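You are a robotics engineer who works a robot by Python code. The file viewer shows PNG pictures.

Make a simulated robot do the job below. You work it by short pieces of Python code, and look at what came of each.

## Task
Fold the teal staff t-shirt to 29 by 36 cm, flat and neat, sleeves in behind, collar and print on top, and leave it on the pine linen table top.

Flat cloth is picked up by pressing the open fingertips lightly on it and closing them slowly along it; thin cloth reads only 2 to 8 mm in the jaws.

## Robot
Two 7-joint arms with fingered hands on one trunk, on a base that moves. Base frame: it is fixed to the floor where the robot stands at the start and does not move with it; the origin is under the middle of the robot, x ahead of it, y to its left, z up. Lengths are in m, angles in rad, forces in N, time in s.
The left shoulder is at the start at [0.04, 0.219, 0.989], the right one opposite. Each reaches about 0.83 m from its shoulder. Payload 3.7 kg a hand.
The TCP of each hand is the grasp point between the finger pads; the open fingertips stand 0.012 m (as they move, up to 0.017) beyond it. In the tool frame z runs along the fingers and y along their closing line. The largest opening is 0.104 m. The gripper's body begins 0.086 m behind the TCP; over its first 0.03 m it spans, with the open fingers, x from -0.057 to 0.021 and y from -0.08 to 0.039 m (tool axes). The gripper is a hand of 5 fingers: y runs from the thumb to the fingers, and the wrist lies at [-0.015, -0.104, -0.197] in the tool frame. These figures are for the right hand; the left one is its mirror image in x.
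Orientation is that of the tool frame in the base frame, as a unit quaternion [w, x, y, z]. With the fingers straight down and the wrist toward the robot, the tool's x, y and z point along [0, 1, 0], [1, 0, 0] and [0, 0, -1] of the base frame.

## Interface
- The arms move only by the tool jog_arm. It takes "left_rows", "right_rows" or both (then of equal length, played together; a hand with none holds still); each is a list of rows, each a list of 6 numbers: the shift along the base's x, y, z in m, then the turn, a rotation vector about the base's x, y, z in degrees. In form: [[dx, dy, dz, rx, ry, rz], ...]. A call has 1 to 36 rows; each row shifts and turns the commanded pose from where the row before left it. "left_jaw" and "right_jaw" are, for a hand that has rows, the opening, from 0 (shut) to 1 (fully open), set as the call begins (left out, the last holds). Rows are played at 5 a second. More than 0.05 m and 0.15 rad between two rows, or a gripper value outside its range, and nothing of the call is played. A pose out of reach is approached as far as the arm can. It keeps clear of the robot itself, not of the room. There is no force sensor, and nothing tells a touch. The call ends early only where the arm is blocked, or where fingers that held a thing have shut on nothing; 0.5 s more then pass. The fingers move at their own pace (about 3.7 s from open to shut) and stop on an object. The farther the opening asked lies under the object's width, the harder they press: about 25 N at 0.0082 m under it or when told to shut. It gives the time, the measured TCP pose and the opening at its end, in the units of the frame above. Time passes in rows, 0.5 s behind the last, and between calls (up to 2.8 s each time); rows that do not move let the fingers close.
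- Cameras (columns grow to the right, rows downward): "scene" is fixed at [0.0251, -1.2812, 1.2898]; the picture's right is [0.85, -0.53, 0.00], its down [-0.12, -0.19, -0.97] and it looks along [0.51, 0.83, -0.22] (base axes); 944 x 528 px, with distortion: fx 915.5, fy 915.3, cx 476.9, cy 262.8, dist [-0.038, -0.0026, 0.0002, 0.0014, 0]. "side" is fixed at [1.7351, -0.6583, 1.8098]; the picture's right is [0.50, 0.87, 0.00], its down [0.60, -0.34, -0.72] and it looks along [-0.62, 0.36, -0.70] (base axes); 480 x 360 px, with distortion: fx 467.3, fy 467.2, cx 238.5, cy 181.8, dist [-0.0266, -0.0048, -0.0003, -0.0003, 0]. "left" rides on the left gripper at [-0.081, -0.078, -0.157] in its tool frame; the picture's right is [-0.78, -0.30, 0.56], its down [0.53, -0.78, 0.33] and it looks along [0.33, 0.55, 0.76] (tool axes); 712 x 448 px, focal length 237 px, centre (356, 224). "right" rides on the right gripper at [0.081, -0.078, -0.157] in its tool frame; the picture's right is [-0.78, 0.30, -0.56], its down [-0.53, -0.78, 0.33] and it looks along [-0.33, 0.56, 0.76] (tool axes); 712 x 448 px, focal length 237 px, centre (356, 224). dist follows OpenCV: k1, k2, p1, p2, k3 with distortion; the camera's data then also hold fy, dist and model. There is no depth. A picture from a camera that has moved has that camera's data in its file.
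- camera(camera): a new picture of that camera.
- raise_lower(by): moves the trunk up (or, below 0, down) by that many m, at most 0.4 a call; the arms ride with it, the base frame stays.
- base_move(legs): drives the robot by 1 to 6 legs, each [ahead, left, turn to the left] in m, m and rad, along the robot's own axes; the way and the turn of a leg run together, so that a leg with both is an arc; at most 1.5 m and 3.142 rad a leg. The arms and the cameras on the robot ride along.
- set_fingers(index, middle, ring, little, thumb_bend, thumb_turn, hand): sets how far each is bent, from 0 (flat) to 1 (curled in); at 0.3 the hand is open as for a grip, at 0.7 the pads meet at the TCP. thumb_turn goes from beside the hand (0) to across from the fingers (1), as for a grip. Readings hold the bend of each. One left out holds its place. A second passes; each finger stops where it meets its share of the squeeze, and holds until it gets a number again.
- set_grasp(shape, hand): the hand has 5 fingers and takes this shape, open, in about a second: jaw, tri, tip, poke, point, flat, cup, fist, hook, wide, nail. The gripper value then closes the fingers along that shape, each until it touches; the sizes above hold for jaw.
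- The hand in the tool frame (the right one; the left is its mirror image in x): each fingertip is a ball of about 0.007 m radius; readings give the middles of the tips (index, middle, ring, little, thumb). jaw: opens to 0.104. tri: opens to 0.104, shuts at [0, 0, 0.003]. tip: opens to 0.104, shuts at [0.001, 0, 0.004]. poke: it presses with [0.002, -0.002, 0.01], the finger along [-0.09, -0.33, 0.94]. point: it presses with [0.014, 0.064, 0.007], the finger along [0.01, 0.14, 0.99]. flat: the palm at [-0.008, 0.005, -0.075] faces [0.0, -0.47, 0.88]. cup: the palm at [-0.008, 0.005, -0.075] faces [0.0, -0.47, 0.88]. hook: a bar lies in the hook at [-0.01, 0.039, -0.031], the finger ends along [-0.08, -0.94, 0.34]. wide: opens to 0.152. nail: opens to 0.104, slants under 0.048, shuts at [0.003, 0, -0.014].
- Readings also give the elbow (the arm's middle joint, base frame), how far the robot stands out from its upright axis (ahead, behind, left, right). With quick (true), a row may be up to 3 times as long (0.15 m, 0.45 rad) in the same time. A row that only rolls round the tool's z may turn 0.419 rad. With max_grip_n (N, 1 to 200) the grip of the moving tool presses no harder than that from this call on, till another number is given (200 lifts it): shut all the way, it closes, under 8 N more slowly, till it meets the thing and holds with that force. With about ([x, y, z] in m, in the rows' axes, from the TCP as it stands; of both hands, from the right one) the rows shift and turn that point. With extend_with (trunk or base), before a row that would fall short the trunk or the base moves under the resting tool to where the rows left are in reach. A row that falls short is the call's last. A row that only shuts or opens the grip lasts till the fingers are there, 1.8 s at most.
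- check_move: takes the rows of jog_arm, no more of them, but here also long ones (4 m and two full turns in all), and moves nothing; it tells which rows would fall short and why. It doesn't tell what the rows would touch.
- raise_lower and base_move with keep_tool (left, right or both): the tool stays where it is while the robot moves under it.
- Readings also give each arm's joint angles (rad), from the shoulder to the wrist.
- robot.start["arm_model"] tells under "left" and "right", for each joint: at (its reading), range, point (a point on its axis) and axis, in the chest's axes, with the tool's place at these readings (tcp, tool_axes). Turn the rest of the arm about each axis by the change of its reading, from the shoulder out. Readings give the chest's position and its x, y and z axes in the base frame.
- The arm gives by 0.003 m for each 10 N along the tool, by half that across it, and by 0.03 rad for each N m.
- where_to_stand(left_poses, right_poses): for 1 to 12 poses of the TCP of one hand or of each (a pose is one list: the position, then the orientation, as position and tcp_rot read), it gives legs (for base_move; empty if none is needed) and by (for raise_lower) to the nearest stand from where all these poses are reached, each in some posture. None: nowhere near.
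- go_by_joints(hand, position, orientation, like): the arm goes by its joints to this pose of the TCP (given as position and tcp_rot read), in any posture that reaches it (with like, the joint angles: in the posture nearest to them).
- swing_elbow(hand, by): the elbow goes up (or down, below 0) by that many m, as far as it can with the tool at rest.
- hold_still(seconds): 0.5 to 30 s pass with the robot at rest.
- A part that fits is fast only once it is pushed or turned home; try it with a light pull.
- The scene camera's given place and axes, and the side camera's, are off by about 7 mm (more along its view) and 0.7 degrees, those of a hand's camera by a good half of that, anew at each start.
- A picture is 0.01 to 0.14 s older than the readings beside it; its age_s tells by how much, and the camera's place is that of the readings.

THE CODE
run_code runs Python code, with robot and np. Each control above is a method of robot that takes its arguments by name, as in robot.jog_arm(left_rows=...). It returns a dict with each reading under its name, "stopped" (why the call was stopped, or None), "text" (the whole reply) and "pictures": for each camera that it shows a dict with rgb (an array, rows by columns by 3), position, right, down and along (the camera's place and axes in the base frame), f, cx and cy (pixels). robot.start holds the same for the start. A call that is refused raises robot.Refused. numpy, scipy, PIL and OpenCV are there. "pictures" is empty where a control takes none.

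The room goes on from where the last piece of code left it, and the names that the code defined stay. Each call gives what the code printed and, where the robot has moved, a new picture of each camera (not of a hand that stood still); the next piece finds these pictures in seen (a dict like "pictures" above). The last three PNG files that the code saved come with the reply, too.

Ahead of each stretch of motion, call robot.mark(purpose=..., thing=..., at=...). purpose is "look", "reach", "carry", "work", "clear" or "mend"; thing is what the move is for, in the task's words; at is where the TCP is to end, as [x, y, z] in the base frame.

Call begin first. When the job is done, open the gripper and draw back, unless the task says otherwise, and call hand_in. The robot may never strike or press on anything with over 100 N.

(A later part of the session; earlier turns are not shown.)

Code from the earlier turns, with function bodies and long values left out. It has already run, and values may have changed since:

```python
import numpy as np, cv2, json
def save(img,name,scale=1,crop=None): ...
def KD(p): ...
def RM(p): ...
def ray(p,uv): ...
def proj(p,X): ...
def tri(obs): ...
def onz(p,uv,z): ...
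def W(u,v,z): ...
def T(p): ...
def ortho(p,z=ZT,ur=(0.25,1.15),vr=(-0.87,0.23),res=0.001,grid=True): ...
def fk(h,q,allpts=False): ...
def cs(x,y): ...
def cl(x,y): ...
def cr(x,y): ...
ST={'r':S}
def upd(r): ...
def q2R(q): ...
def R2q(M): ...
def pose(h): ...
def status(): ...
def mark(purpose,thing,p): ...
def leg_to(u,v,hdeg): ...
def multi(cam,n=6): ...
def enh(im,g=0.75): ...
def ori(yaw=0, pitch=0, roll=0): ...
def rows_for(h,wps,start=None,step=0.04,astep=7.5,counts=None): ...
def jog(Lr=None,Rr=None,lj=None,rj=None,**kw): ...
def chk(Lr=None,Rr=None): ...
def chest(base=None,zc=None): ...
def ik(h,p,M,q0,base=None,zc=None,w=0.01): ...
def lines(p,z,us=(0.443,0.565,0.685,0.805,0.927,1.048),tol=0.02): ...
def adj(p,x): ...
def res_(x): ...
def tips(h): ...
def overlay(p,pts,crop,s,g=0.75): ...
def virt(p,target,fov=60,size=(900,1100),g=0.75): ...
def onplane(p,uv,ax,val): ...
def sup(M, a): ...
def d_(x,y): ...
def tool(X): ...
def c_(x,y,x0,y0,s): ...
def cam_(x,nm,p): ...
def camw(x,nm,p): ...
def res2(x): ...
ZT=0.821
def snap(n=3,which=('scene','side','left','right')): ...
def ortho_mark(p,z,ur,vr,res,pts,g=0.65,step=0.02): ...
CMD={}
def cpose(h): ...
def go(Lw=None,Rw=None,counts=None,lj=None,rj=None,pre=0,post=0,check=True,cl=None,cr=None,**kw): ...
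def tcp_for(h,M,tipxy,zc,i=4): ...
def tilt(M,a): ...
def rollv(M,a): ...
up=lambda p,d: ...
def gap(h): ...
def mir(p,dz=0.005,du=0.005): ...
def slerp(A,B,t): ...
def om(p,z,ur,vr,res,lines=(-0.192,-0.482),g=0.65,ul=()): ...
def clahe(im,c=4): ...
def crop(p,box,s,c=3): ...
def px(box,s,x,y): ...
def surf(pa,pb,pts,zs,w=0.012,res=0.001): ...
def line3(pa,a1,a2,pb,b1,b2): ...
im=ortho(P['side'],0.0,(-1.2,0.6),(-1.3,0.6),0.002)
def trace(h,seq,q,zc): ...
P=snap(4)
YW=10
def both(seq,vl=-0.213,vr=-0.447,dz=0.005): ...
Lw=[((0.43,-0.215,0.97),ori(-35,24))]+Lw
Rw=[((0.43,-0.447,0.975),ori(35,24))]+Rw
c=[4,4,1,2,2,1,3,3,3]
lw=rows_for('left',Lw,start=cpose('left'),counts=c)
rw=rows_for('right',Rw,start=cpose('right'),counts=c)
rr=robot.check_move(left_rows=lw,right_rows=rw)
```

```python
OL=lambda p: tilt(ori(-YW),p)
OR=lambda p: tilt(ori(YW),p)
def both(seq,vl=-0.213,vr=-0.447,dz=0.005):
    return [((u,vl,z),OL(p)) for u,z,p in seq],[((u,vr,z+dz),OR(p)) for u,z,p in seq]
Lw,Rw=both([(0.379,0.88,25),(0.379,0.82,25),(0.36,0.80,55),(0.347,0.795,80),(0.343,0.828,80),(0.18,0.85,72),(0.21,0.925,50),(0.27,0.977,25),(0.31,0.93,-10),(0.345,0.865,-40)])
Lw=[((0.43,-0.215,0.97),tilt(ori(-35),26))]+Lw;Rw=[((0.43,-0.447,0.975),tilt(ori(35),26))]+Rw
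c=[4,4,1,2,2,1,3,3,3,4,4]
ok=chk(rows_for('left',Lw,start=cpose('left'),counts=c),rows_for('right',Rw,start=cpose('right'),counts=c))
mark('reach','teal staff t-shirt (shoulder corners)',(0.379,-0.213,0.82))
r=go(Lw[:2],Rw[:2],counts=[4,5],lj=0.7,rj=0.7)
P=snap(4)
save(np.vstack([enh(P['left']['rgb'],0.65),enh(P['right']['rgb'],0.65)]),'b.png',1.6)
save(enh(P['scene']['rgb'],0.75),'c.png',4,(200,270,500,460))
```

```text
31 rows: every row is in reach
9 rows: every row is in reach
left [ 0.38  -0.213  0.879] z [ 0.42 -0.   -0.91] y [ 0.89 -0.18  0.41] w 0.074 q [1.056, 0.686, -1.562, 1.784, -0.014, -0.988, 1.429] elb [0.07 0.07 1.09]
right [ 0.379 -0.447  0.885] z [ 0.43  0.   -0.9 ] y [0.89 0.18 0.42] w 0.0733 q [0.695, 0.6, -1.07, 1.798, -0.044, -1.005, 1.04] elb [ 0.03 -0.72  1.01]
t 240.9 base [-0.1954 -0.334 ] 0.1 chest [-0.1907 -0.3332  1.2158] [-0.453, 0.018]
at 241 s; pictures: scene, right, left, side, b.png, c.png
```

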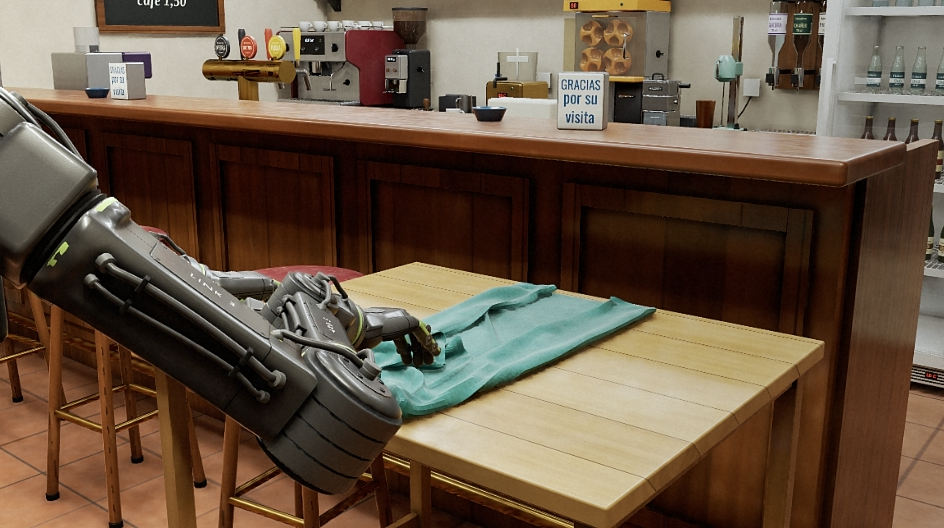

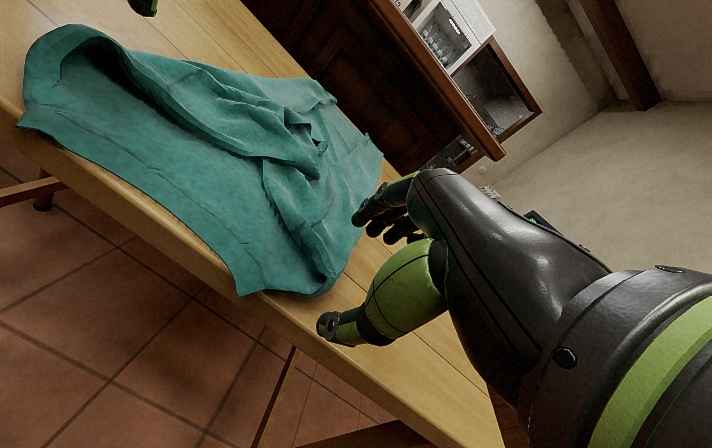

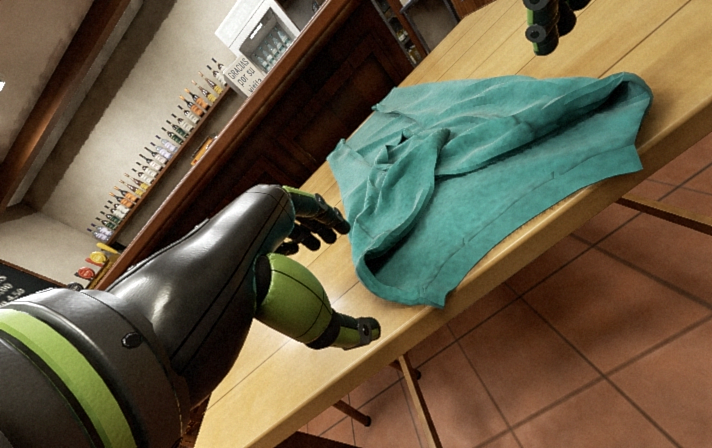

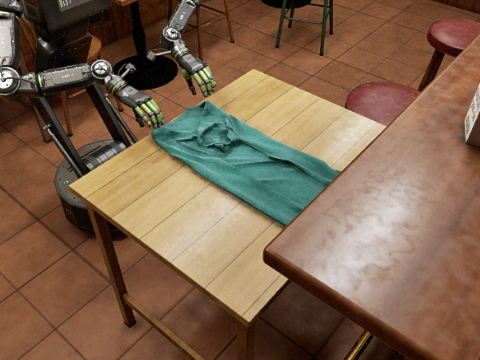

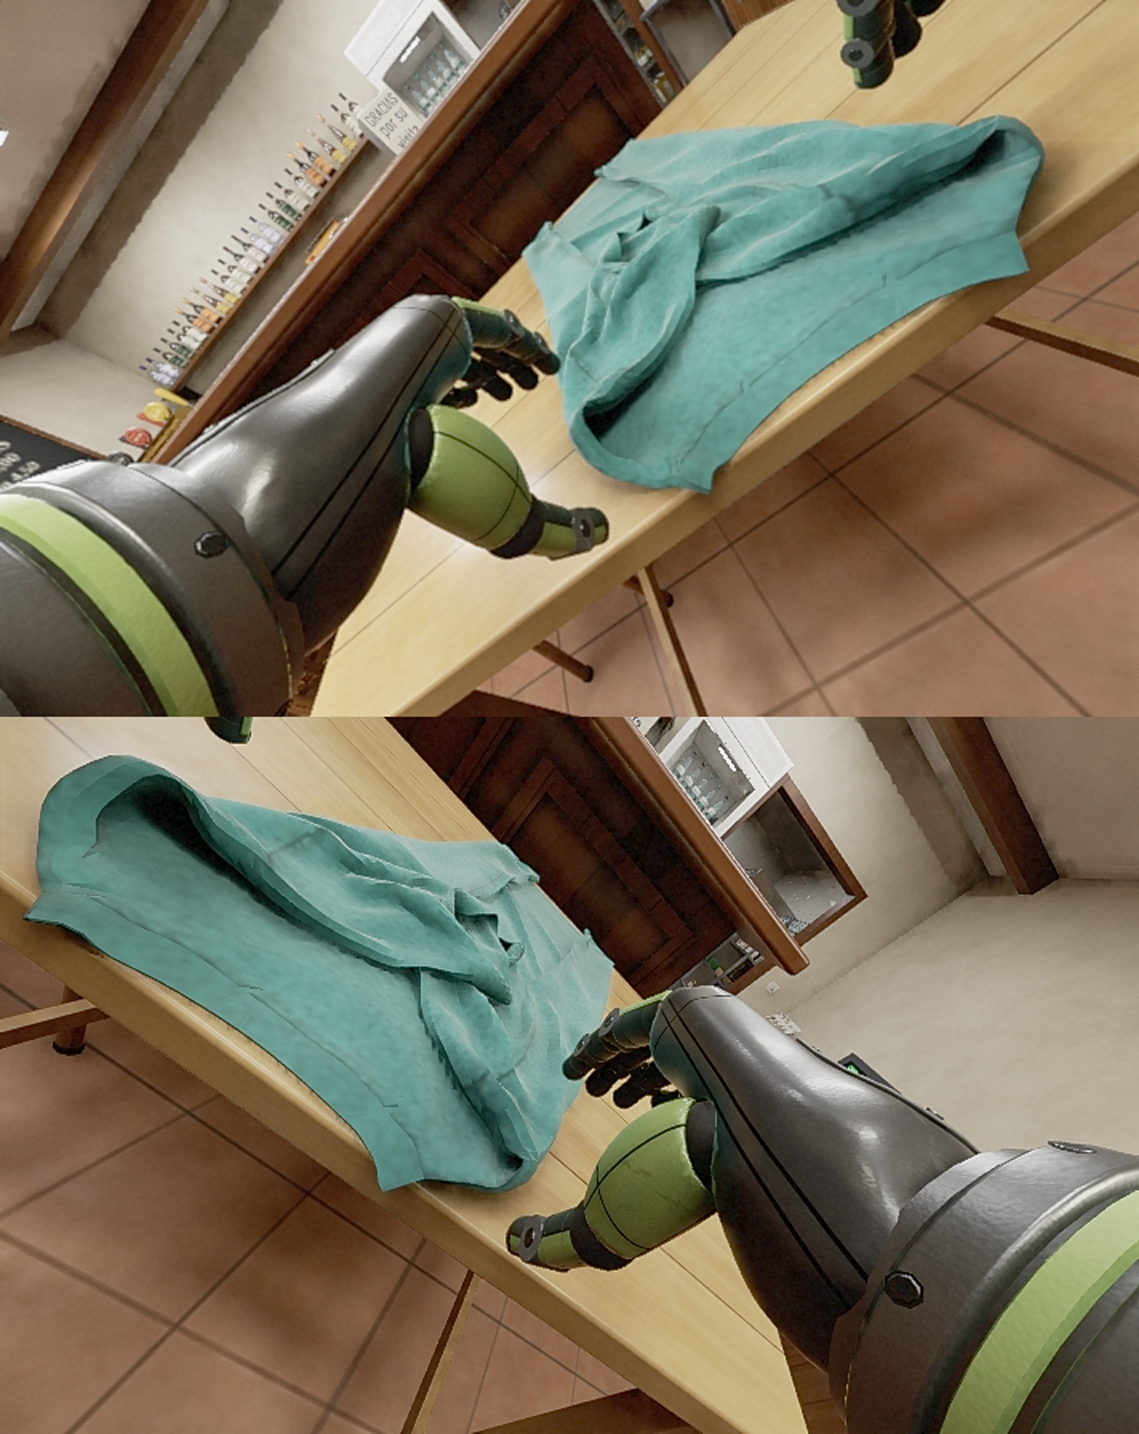

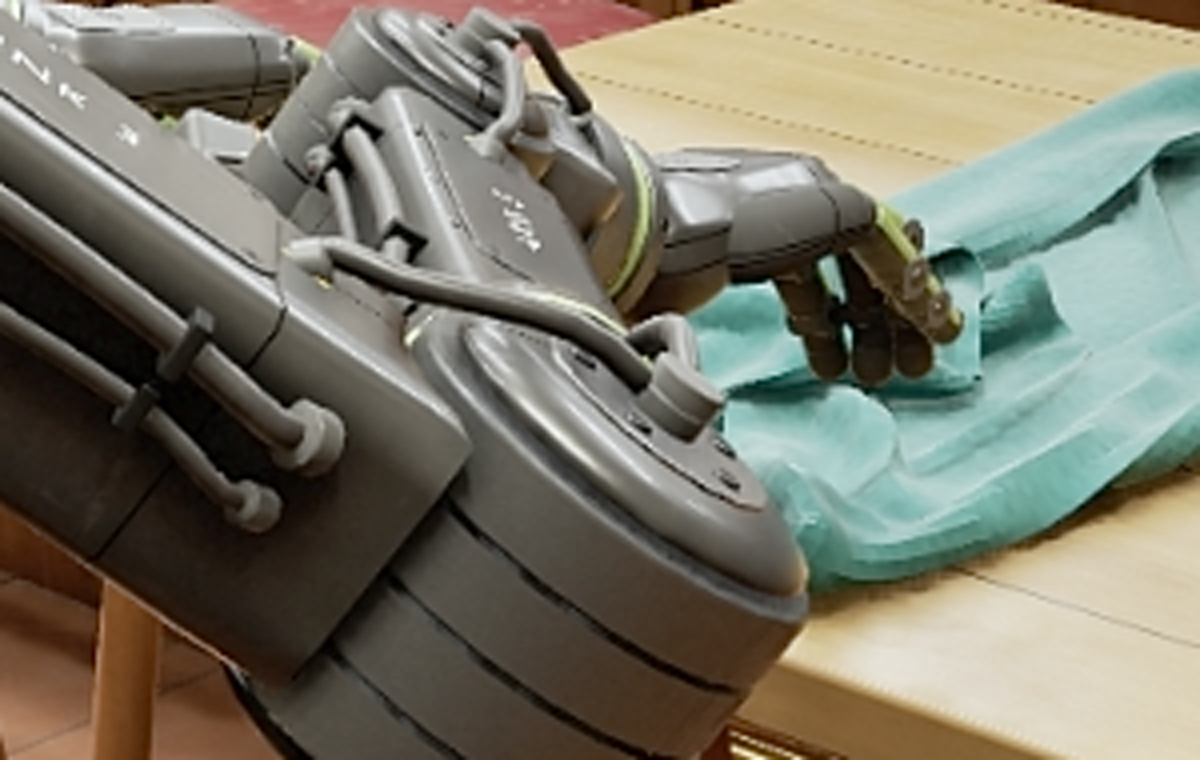

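```python
def pL_(x,y): return (P['left'],((x+.5)/1.6-.5,(y+.5)/1.6-.5))
def pR_(x,y): return (P['right'],((x+.5)/1.6-.5,(y-717+.5)/1.6-.5))
for name,obs in {'neckL':[pL_(709,492),pR_(23,917)],'neckR':[pL_(1028,270),pR_(384,1190)],
  'collar seam L':[pL_(683,484),pR_(42,890)],'collar seam R':[pL_(1014,232),pR_(423,1180)],
  'L loop inner top':[pL_(583,412),pR_(160,777)],'L seam':[pL_(612,375),pR_(275,852)],
  'R loop top':[pL_(1000,117),pR_(535,1158)],'R seam':[pL_(850,200),pR_(490,1082)],'L tip':[pL_(717,208),pR_(510,1002)]}.items():
    X,e=tri(obs);print(name,T(X).round(4),e)
pts=[W(0.356,v,ZT) for v in (-0.15,-0.2,-0.3,-0.45,-0.5)]+[W(0.356,v,ZT-0.03) for v in (-0.2,-0.3,-0.45)]
tl=[W(0.421,v,0.85) for v in (-0.226,-0.21)]+[W(0.421,v,0.845) for v in (-0.433,-0.45)]
save(overlay(P['left'],np.array(pts+tl),(300,20,712,400),3,0.65),'a.png')
save(overlay(P['right'],np.array(pts+tl),(0,0,420,400),3,0.65),'b.png')
for h in ('left','right'): print((np.array([T(t) for t in tips(h)])).round(4))
```

```text
neckL [ 0.3386 -0.2527  0.8362] [0.0037, 0.0037]
neckR [ 0.3451 -0.4004  0.8206] [0.004, 0.004]
collar seam L [ 0.3483 -0.245   0.839 ] [0.0043, 0.0043]
collar seam R [ 0.3573 -0.4113  0.8265] [0.0037, 0.0037]
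L loop inner top [ 0.3965 -0.2251  0.8731] [0.0047, 0.0047]
L seam [ 0.4363 -0.2439  0.8558] [0.0073, 0.0073]
R loop top [ 0.393  -0.4515  0.848 ] [0.0055, 0.0055]
R seam [ 0.4296 -0.4077  0.8405] [0.006, 0.006]
L tip [ 0.5308 -0.3823  0.8442] [0.0055, 0.0055]
[[ 0.4203 -0.227   0.8926]
 [ 0.4226 -0.2096  0.8946]
 [ 0.4233 -0.1931  0.8994]
 [ 0.4217 -0.1792  0.913 ]
 [ 0.3404 -0.2055  0.8575]]
[[ 0.4183 -0.4335  0.899 ]
 [ 0.4206 -0.45    0.9001]
 [ 0.4234 -0.4668  0.9051]
 [ 0.4208 -0.4805  0.9187]
 [ 0.3405 -0.4541  0.8631]]
at 241 s; pictures: a.png, b.png
```

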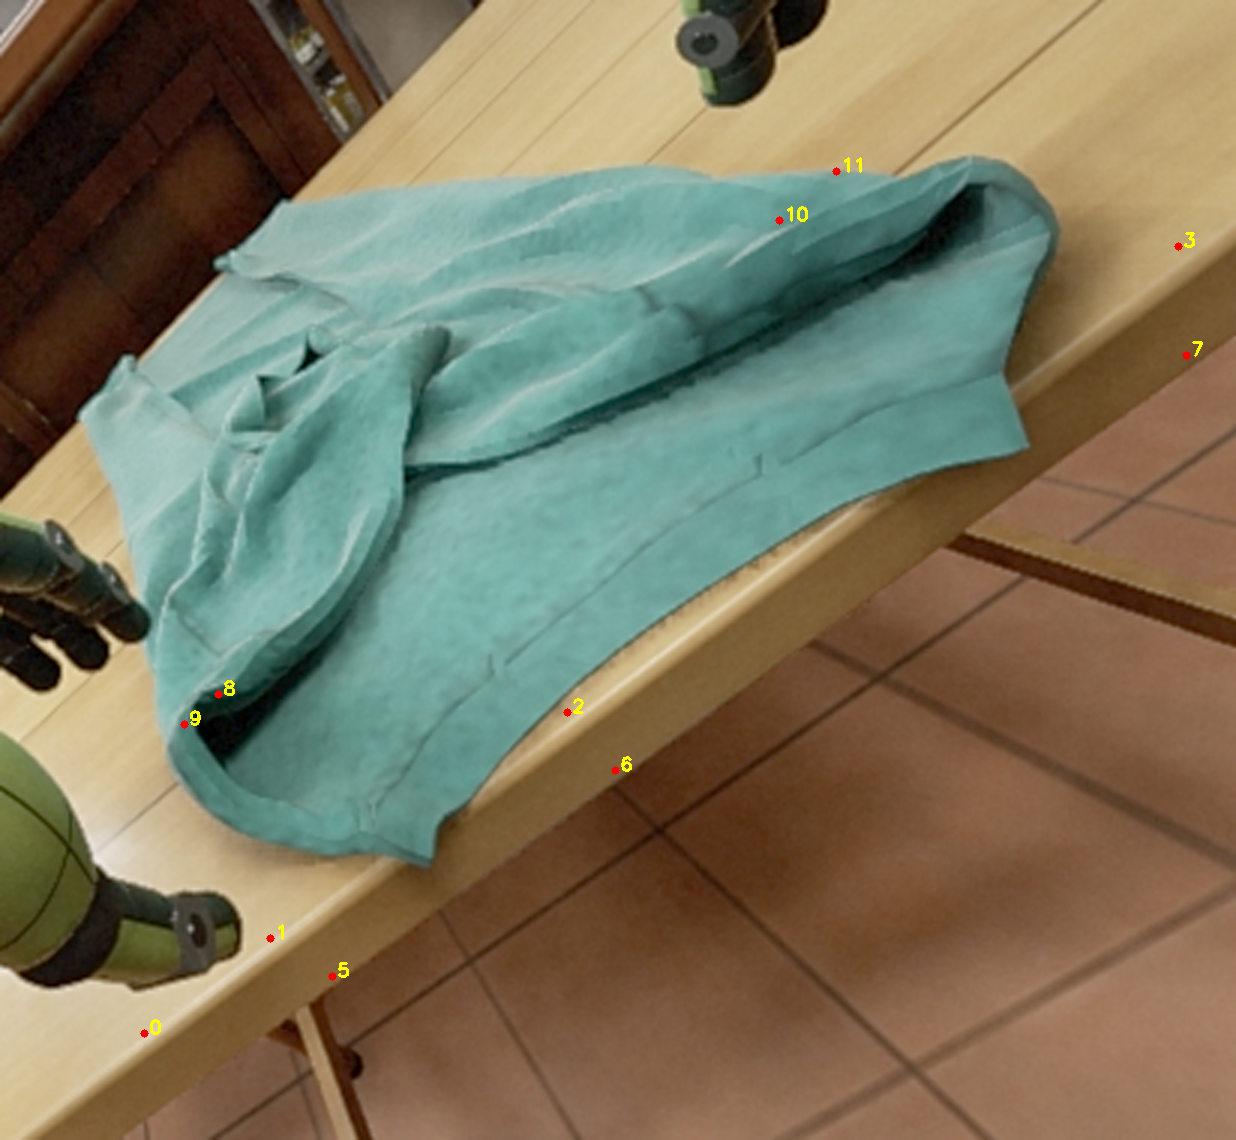

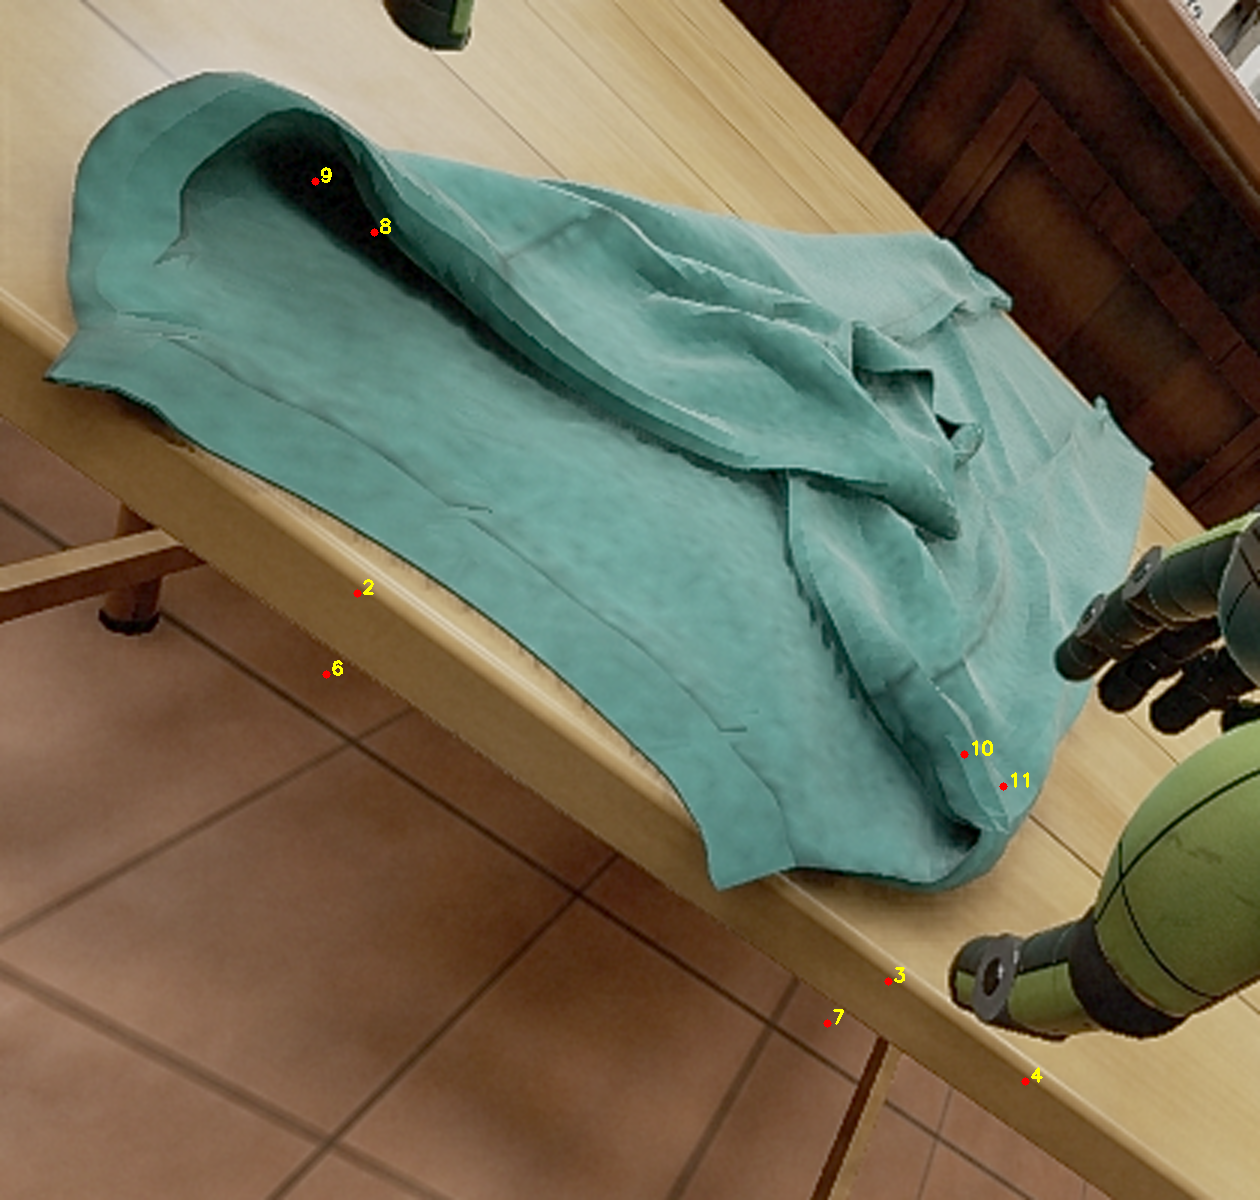

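```python
def uprof(p,z,vr,ur=(0.30,0.85),res=0.0005):
    im=ortho(p,z,ur,vr,res,False).astype(np.float32).mean(2);pr=im.mean(1);us=np.arange(ur[1],ur[0],-res)[:len(pr)]
    return us,pr
from scipy.ndimage import gaussian_filter1d as gf
def lines_u(p,z,vr,guess):
    us,pr=uprof(p,z,vr);d=gf(pr,2)-gf(pr,14);out=[]
    for g in guess:
        m=np.abs(us-g)<0.03;out.append(us[m][np.argmin(d[m])])
    m=np.abs(us-0.356)<0.02;return np.array(out),us[m][np.argmax(d[m])]
print('side',lines_u(P['side'],ZT,(-0.70,-0.55),(0.44,0.56,0.68,0.8)))
for h,vr in (('left',(-0.60,-0.50)),('left',(-0.185,-0.165)),('right',(-0.52,-0.49)),('right',(-0.15,-0.08))):
    for z in (0.816,0.821,0.826):
        print(h,vr,z,lines_u(P[h],z,vr,(0.44,0.56,0.68)))
```

```text
side (array([0.441 , 0.56  , 0.6805, 0.8   ]), np.float64(0.36100000000005383))
left (-0.6, -0.5) 0.816 (array([0.44  , 0.56  , 0.6795]), np.float64(0.3550000000000545))
left (-0.6, -0.5) 0.821 (array([0.4335, 0.5495, 0.666 ]), np.float64(0.3550000000000545))
left (-0.6, -0.5) 0.826 (array([0.427, 0.539, 0.652]), np.float64(0.3550000000000545))
left (-0.185, -0.165) 0.816 (array([0.443, 0.565, 0.689]), np.float64(0.3585000000000541))
left (-0.185, -0.165) 0.821 (array([0.4365, 0.555 , 0.6745]), np.float64(0.35450000000005455))
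left (-0.185, -0.165) 0.826 (array([0.43  , 0.5455, 0.661 ]), np.float64(0.35100000000005493))
right (-0.52, -0.49) 0.816 (array([0.456, 0.585, 0.672]), np.float64(0.3665000000000532))
right (-0.52, -0.49) 0.821 (array([0.4495, 0.5745, 0.7095]), np.float64(0.36250000000005367))
right (-0.52, -0.49) 0.826 (array([0.443 , 0.5635, 0.6965]), np.float64(0.3585000000000541))
right (-0.15, -0.08) 0.816 (array([0.461 , 0.5805, 0.6875]), np.float64(0.37550000000005224))
right (-0.15, -0.08) 0.821 (array([0.4545, 0.5865, 0.6745]), np.float64(0.37550000000005224))
right (-0.15, -0.08) 0.826 (array([0.4475, 0.576 , 0.705 ]), np.float64(0.37550000000005224))
at 241 s; pictures: none, as the robot has not moved
```

```python
TZ={'left':0.8175,'right':0.8275}
VI={'left':-0.229,'right':-0.434}
O={'left':OL,'right':OR}
def by_index(h,u,dz,p):
    M=O[h](p);return (tcp_for(h,M,(u,VI[h]),TZ[h]+dz,0),M)
seq=[(0.424,0.03,21),(0.424,0.010,20),(0.424,0.0035,20)]
Lw=[by_index('left',*s) for s in seq];Rw=[by_index('right',*s) for s in seq]
mark('reach','teal staff t-shirt (shoulder corners)',Lw[-1][0])
r=go(Lw,Rw,counts=[2,2,2])
print(Lw[-1][0].round(4),pose('left')[0].round(4),Rw[-1][0].round(4),pose('right')[0].round(4))
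for h in ('left','right'): print((np.array([T(t) for t in tips(h)])-[0,0,0.007]).round(4)[[0,1,4]],ST['r'][h+'_bend'])
P=snap(4)
save(np.vstack([enh(P['left']['rgb'],0.65),enh(P['right']['rgb'],0.65)]),'b.png',1.6)
```

```text
6 rows: every row is in reach
left [ 0.384 -0.214  0.818] z [ 0.34  0.   -0.94] y [ 0.93 -0.18  0.34] w 0.0742 q [0.988, 0.613, -1.569, 1.606, 0.0, -0.888, 1.424] elb [0.07 0.05 1.07]
right [ 0.385 -0.446  0.828] z [ 0.35 -0.   -0.94] y [0.92 0.17 0.34] w 0.0734 q [0.681, 0.546, -1.105, 1.627, -0.016, -0.915, 1.047] elb [ 0.03 -0.7   1.  ]
t 242.5 base [-0.1954 -0.334 ] 0.1 chest [-0.1912 -0.3332  1.2165] [-0.453, 0.018]
[ 0.3825 -0.215   0.818 ] [ 0.3836 -0.2145  0.8185] [ 0.3838 -0.447   0.8275] [ 0.3845 -0.4463  0.8279]
[[ 0.425  -0.2285  0.8215]
 [ 0.4274 -0.2111  0.8234]
 [ 0.3424 -0.2071  0.7933]] [0.42, 0.42, 0.42, 0.43, 0.42, 0.99]
[[ 0.4254 -0.4335  0.8316]
 [ 0.427  -0.4499  0.8324]
 [ 0.344  -0.4536  0.8025]] [0.42, 0.42, 0.42, 0.42, 0.42, 0.99]
at 243 s; pictures: scene, right, left, side, b.png
```

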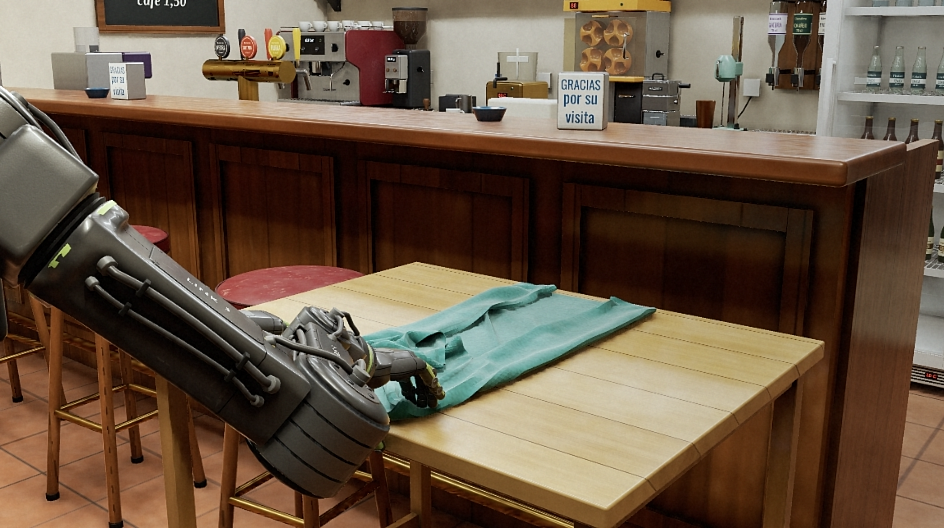

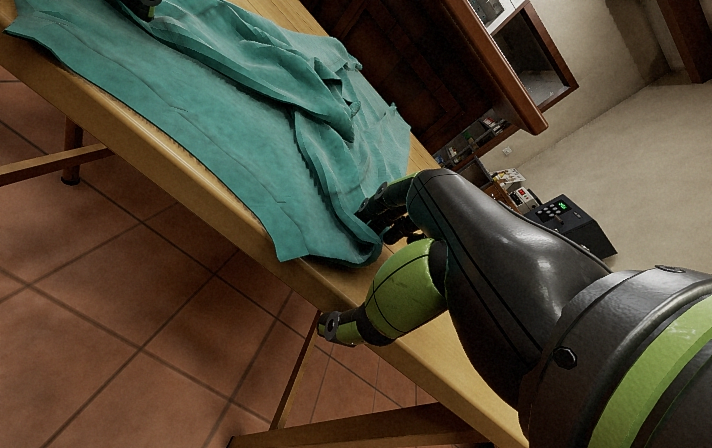

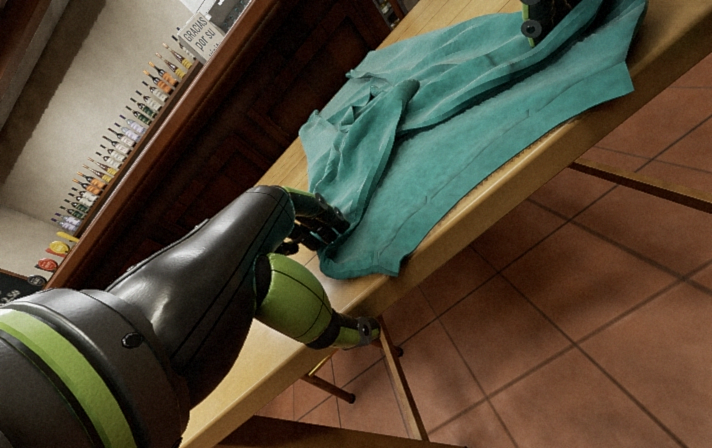

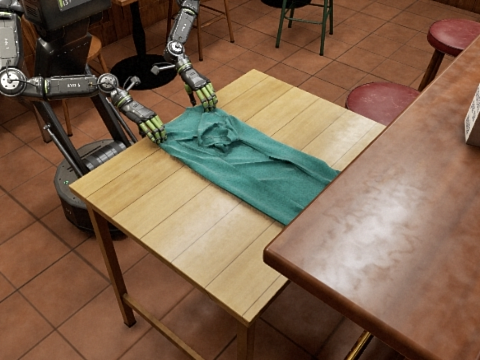

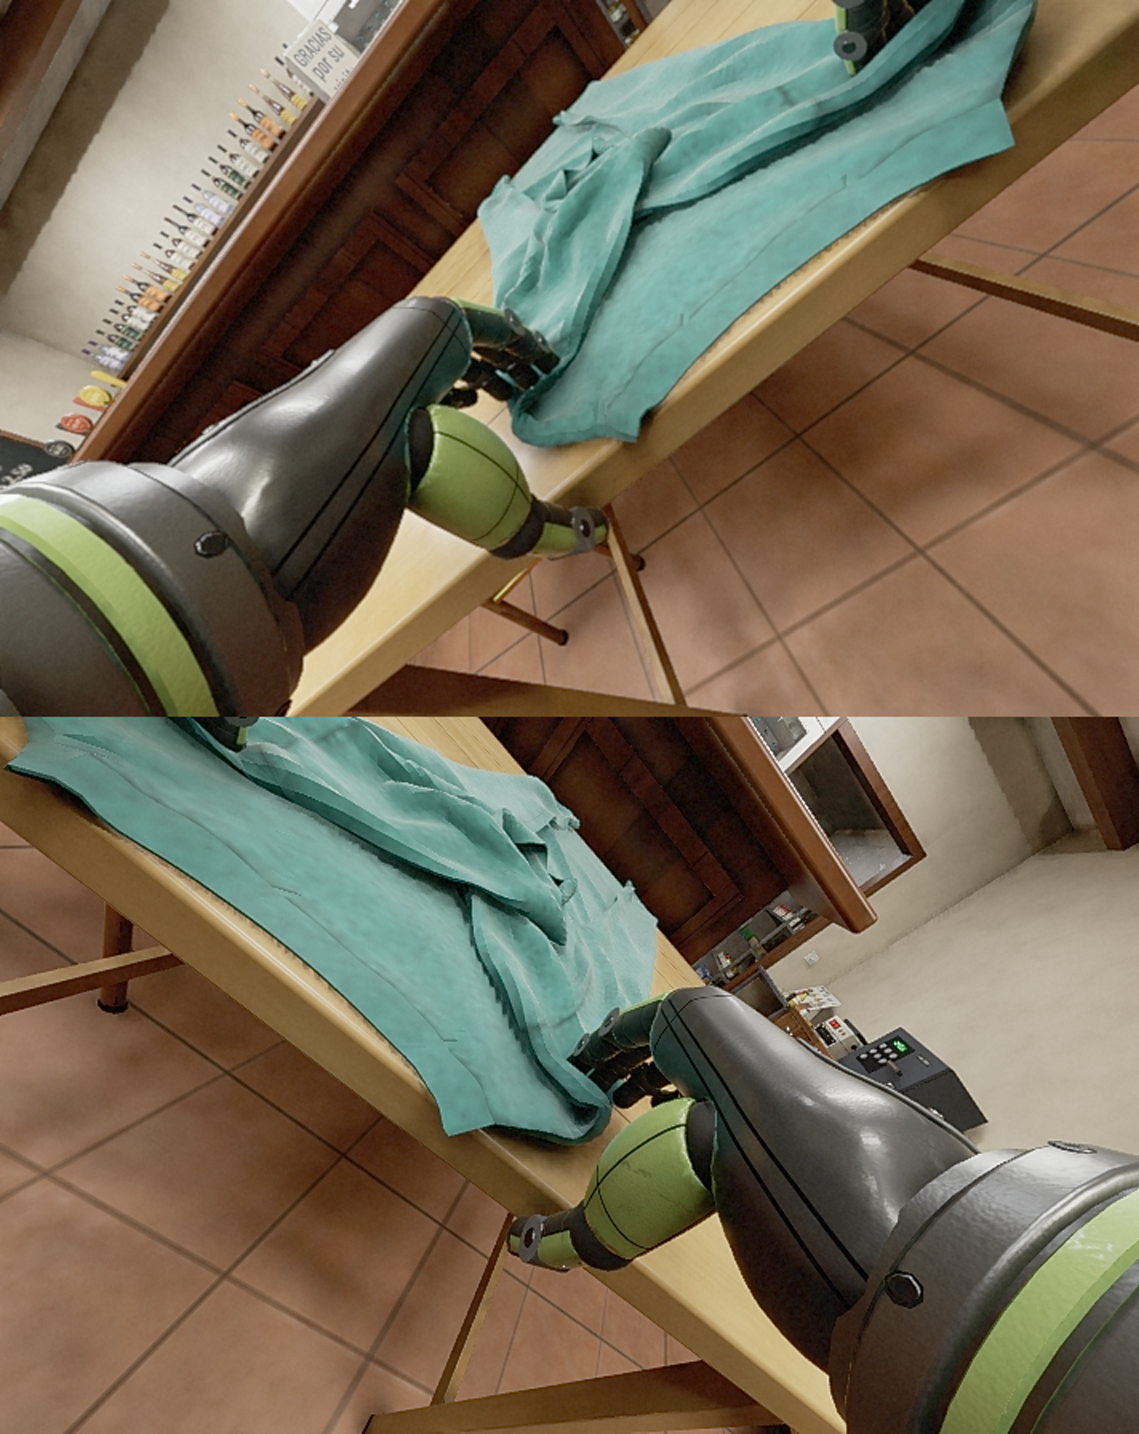

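```python
seq=[(0.419,0.002,26),(0.411,0.002,38),(0.399,0.002,50),(0.387,0.002,62),(0.374,0.002,73),(0.361,0.002,82)]
Lw=[by_index('left',*s) for s in seq];Rw=[by_index('right',*s) for s in seq]
for (p,M) in Lw: print(p.round(3),(p+M@np.array(ST['r']['left_fingertips'][4])).round(3))
mark('work','teal staff t-shirt (slide the collar end over the table edge)',Lw[-1][0])
r=go(Lw,Rw,counts=[2,2,2,2,2,2])
print(Lw[-1][0].round(4),pose('left')[0].round(4),Rw[-1][0].round(4),pose('right')[0].round(4))
for h in ('left','right'): print((np.array([T(t) for t in tips(h)])-[0,0,0.007]).round(4)[[0,1,4]],ST['r'][h+'_bend'])
P=snap(4)
save(om(P['side'],ZT+0.008,(0.22,1.0),(-0.56,-0.12),0.0008),'a.png')
save(np.vstack([enh(P['left']['rgb'],0.6),enh(P['right']['rgb'],0.6)]),'b.png',1.6)
save(enh(P['scene']['rgb'],0.75),'c.png',3,(200,270,680,528))
```

```text
[ 0.379 -0.215  0.812] [ 0.34  -0.208  0.79 ]
[ 0.375 -0.215  0.804] [ 0.341 -0.208  0.774]
[ 0.368 -0.215  0.797] [ 0.341 -0.208  0.761]
[ 0.363 -0.215  0.791] [ 0.344 -0.208  0.75 ]
[ 0.357 -0.215  0.787] [ 0.347 -0.208  0.744]
[ 0.35  -0.215  0.785] [ 0.347 -0.208  0.74 ]
12 rows: every row is in reach
left [ 0.352 -0.214  0.786] z [ 0.99 -0.   -0.14] y [ 0.14 -0.17  0.98] w 0.0731 q [0.559, 0.223, -1.642, 0.712, -1.58, -1.52, 2.522] elb [ 0.01 -0.06  0.95]
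right [ 0.352 -0.446  0.796] z [ 0.99 -0.   -0.14] y [0.14 0.17 0.98] w 0.0731 q [0.4, 0.23, -1.19, 0.799, -1.986, -1.339, 2.498] elb [-0.02 -0.61  0.93]
t 245.7 base [-0.1954 -0.334 ] 0.1 chest [-0.1921 -0.3335  1.2154] [-0.453, 0.018]
[ 0.3503 -0.215   0.7852] [ 0.3523 -0.2144  0.786 ] [ 0.3511 -0.447   0.7955] [ 0.3518 -0.446   0.7957]
[[ 0.3626 -0.2276  0.8209]
 [ 0.3625 -0.2098  0.8223]
 [ 0.3489 -0.2074  0.7341]] [0.41, 0.42, 0.42, 0.43, 0.42, 0.99]
[[ 0.3614 -0.4326  0.8292]
 [ 0.3619 -0.4495  0.8332]
 [ 0.3488 -0.4534  0.7443]] [0.43, 0.42, 0.42, 0.42, 0.42, 0.99]
at 246 s; pictures: scene, right, left, side, a.png, b.png, c.png
```

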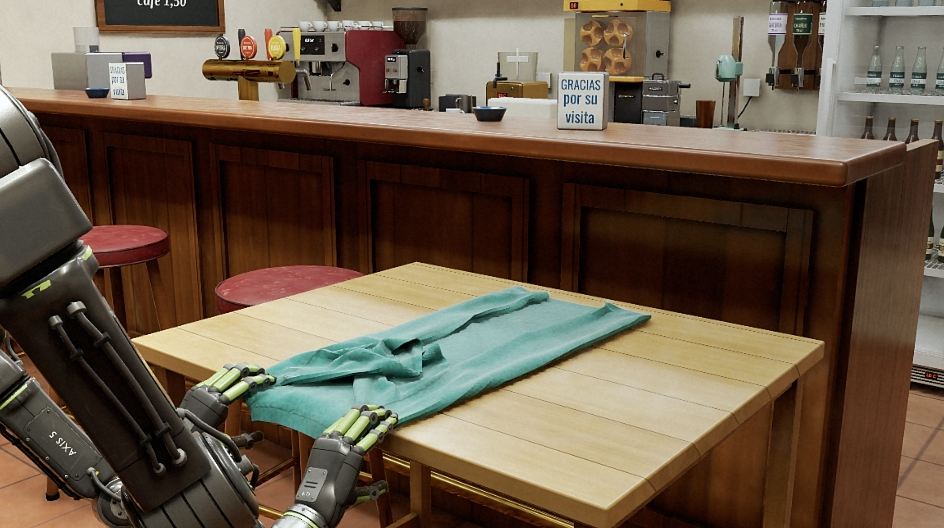

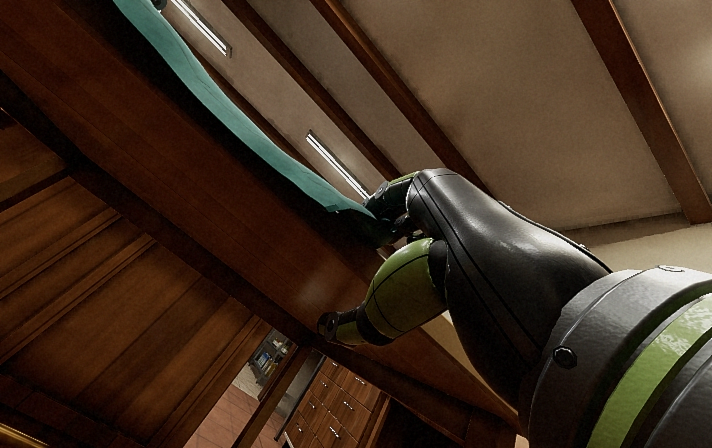

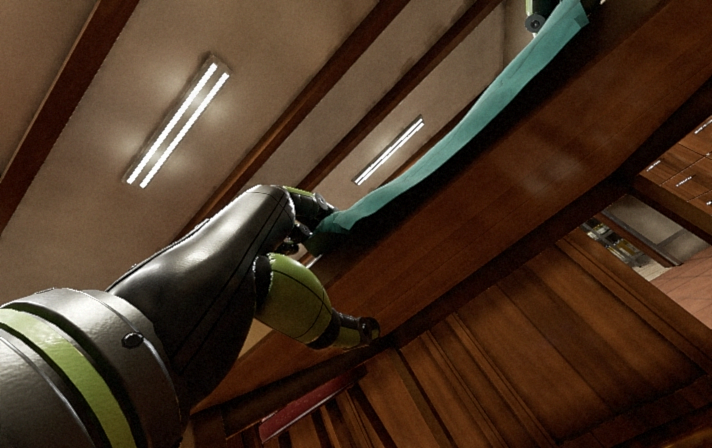

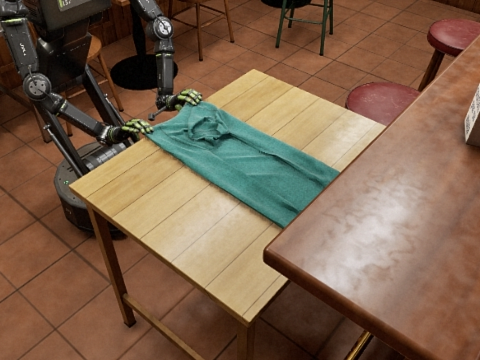

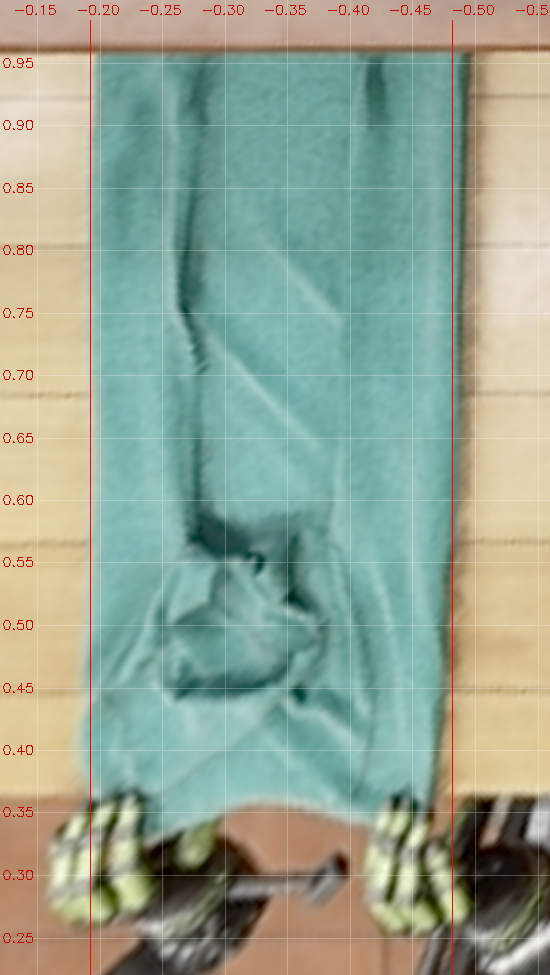

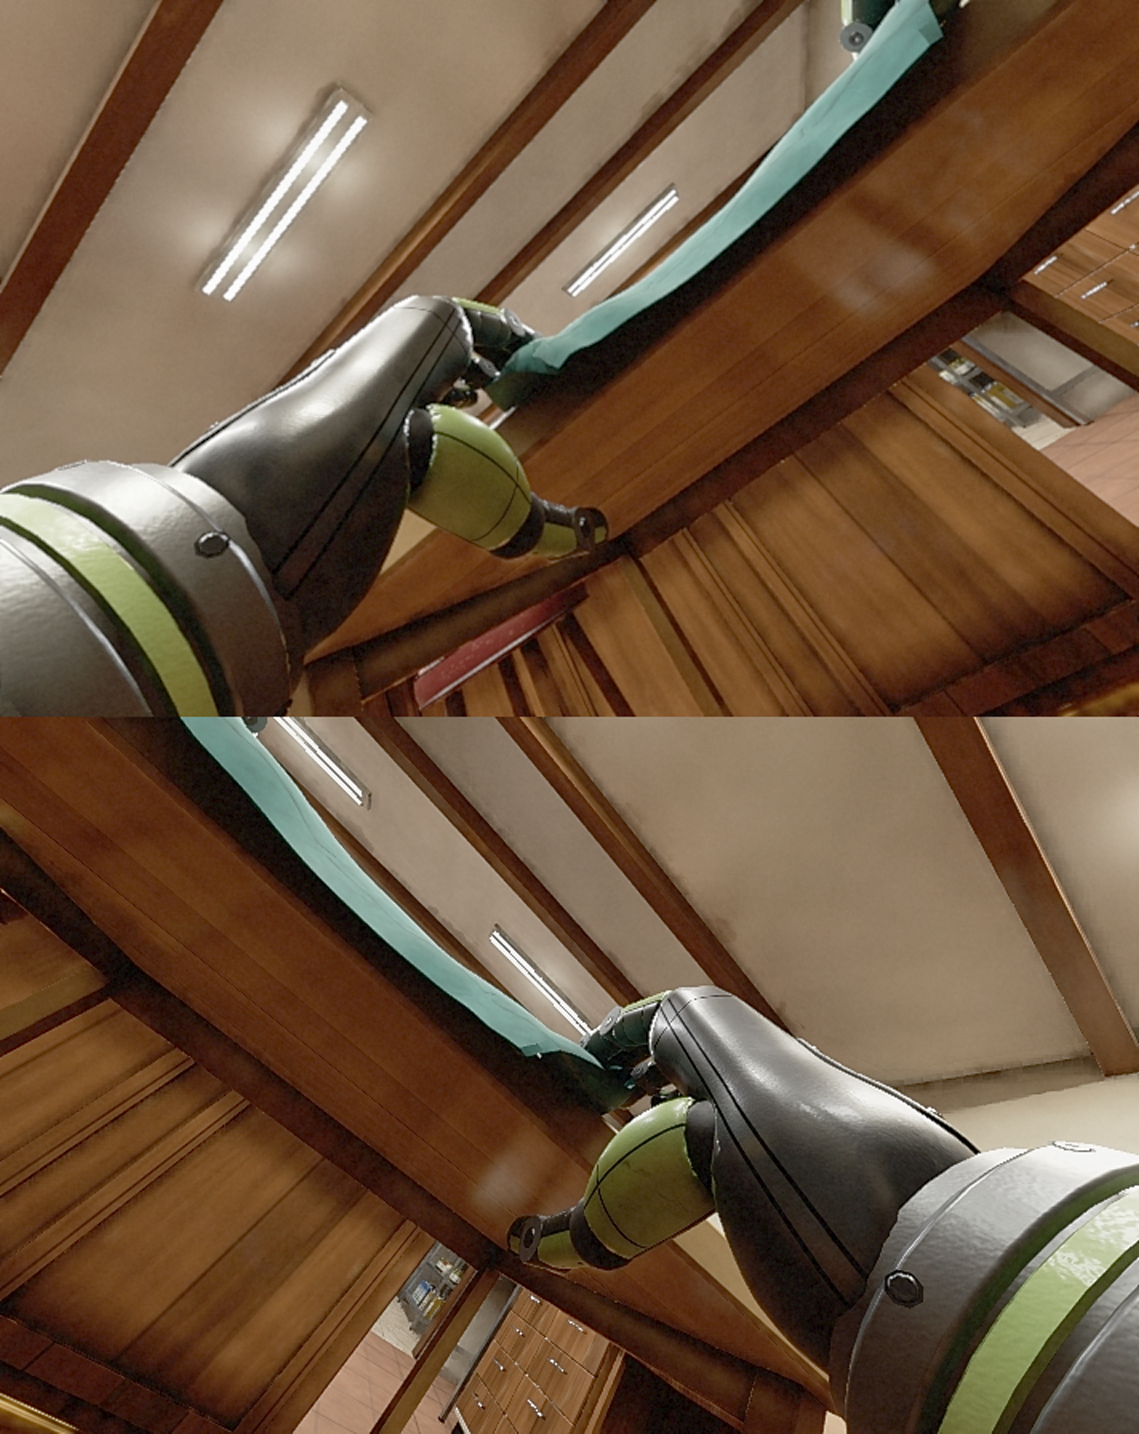

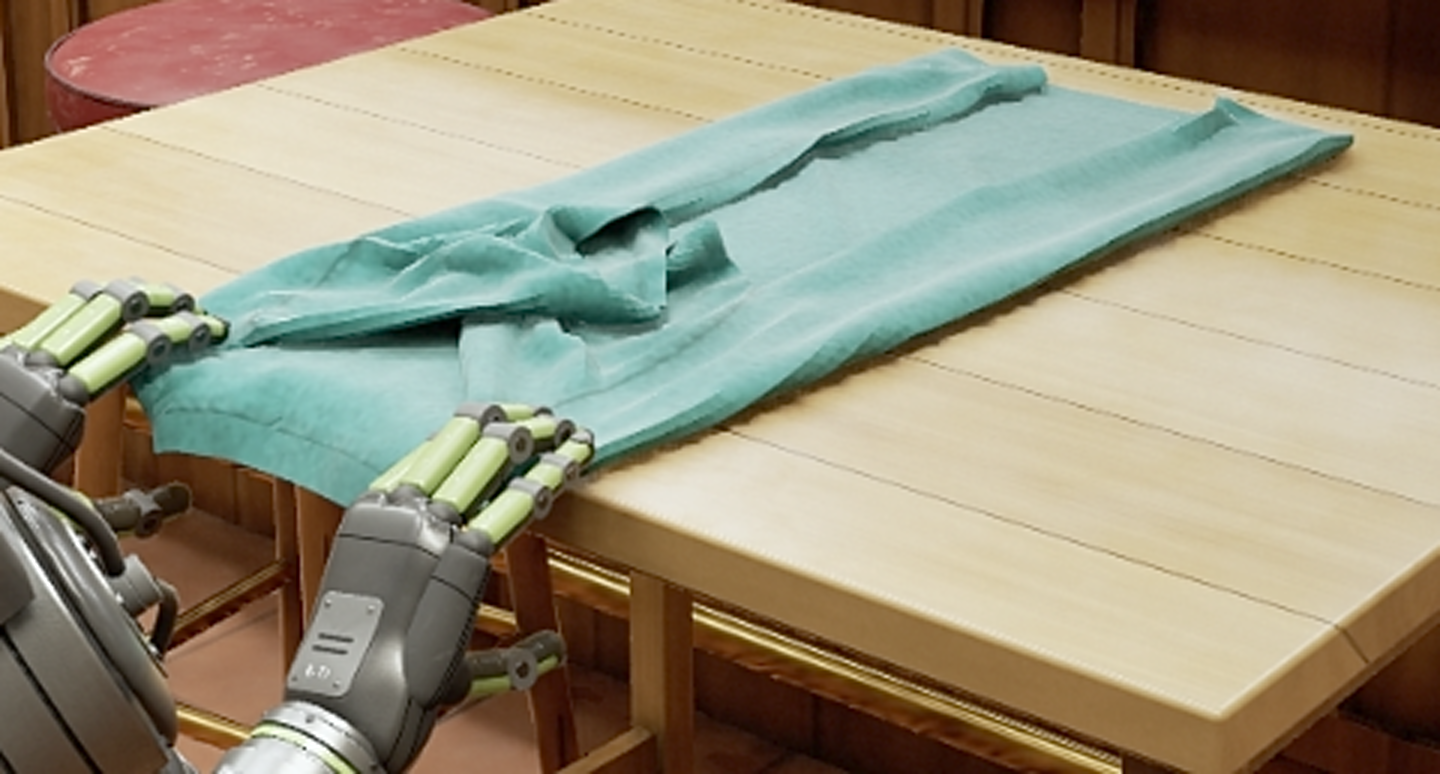

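```python
seq=[(0.355,0.0015,80),(0.3505,-0.001,78)]
Lw=[by_index('left',u-0.001,dz,p) for u,dz,p in seq];Rw=[by_index('right',*s) for s in seq]
mark('work','teal staff t-shirt (pinch the shoulder corners)',(0.347,-0.219,0.822))
r=go(Lw,Rw,counts=[1,1])
def closed(h,u,dz,p):
    M=O[h](p);t=np.array([-0.006 if h=='left' else 0.006,0.007,0.004]);o=M@t
    return (np.array([u,VI[h],TZ[h]+dz+0.007])-o,M)
Lw=[closed('left',0.3495,0.004,74)];Rw=[closed('right',0.3505,0.004,74)]
print(Lw[0][0].round(4),Rw[0][0].round(4))
r=go(Lw,Rw,counts=[12],post=4,lj=0,rj=0)
print(gap('left'),gap('right'),ST['r']['left_bend'],ST['r']['right_bend'])
P=snap(4)
save(np.vstack([enh(P['left']['rgb'],0.5),enh(P['right']['rgb'],0.5)]),'b.png',1.6)
save(enh(P['scene']['rgb'],0.75),'c.png',5,(190,330,450,490))
save(enh(P['side']['rgb'],0.75),'a.png',7,(110,70,260,180))
```

```text
2 rows: every row is in reach
left [ 0.338 -0.215  0.785] z [ 0.98 -0.   -0.2 ] y [ 0.2  -0.17  0.97] w 0.074 q [0.546, 0.307, -1.639, 0.899, -1.557, -1.477, 2.423] elb [ 0.   -0.04  0.95]
right [ 0.338 -0.448  0.794] z [ 0.98 -0.   -0.21] y [0.2  0.17 0.96] w 0.0727 q [0.349, 0.304, -1.173, 0.974, -1.937, -1.255, 2.405] elb [-0.04 -0.63  0.93]
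t 247.2 base [-0.1954 -0.334 ] 0.1 chest [-0.1932 -0.3334  1.2154] [-0.453, 0.018]
[ 0.344  -0.2219  0.824 ] [ 0.345  -0.4411  0.834 ]
16 rows: every row is in reach
left [ 0.345 -0.222  0.823] z [ 0.96  0.   -0.28] y [ 0.27 -0.18  0.95] w 0.0414 q [0.606, 0.442, -1.628, 1.225, -1.454, -1.374, 2.222] elb [0.01 0.   0.97]
right [ 0.346 -0.441  0.834] z [ 0.96 -0.   -0.27] y [0.27 0.17 0.95] w 0.0 q [0.328, 0.398, -1.115, 1.265, -1.824, -1.089, 2.211] elb [-0.05 -0.66  0.94]
t 251.3 base [-0.1954 -0.334 ] 0.1 chest [-0.1919 -0.3332  1.2164] [-0.453, 0.018]
(0.0566, 0.0554) (0.0185, 0.0178) [0.41, 0.42, 0.72, 0.44, 0.68, 1.0] [0.68, 0.7, 0.72, 0.72, 0.7, 1.0]
at 252 s; pictures: scene, right, left, side, b.png, c.png, a.png
```

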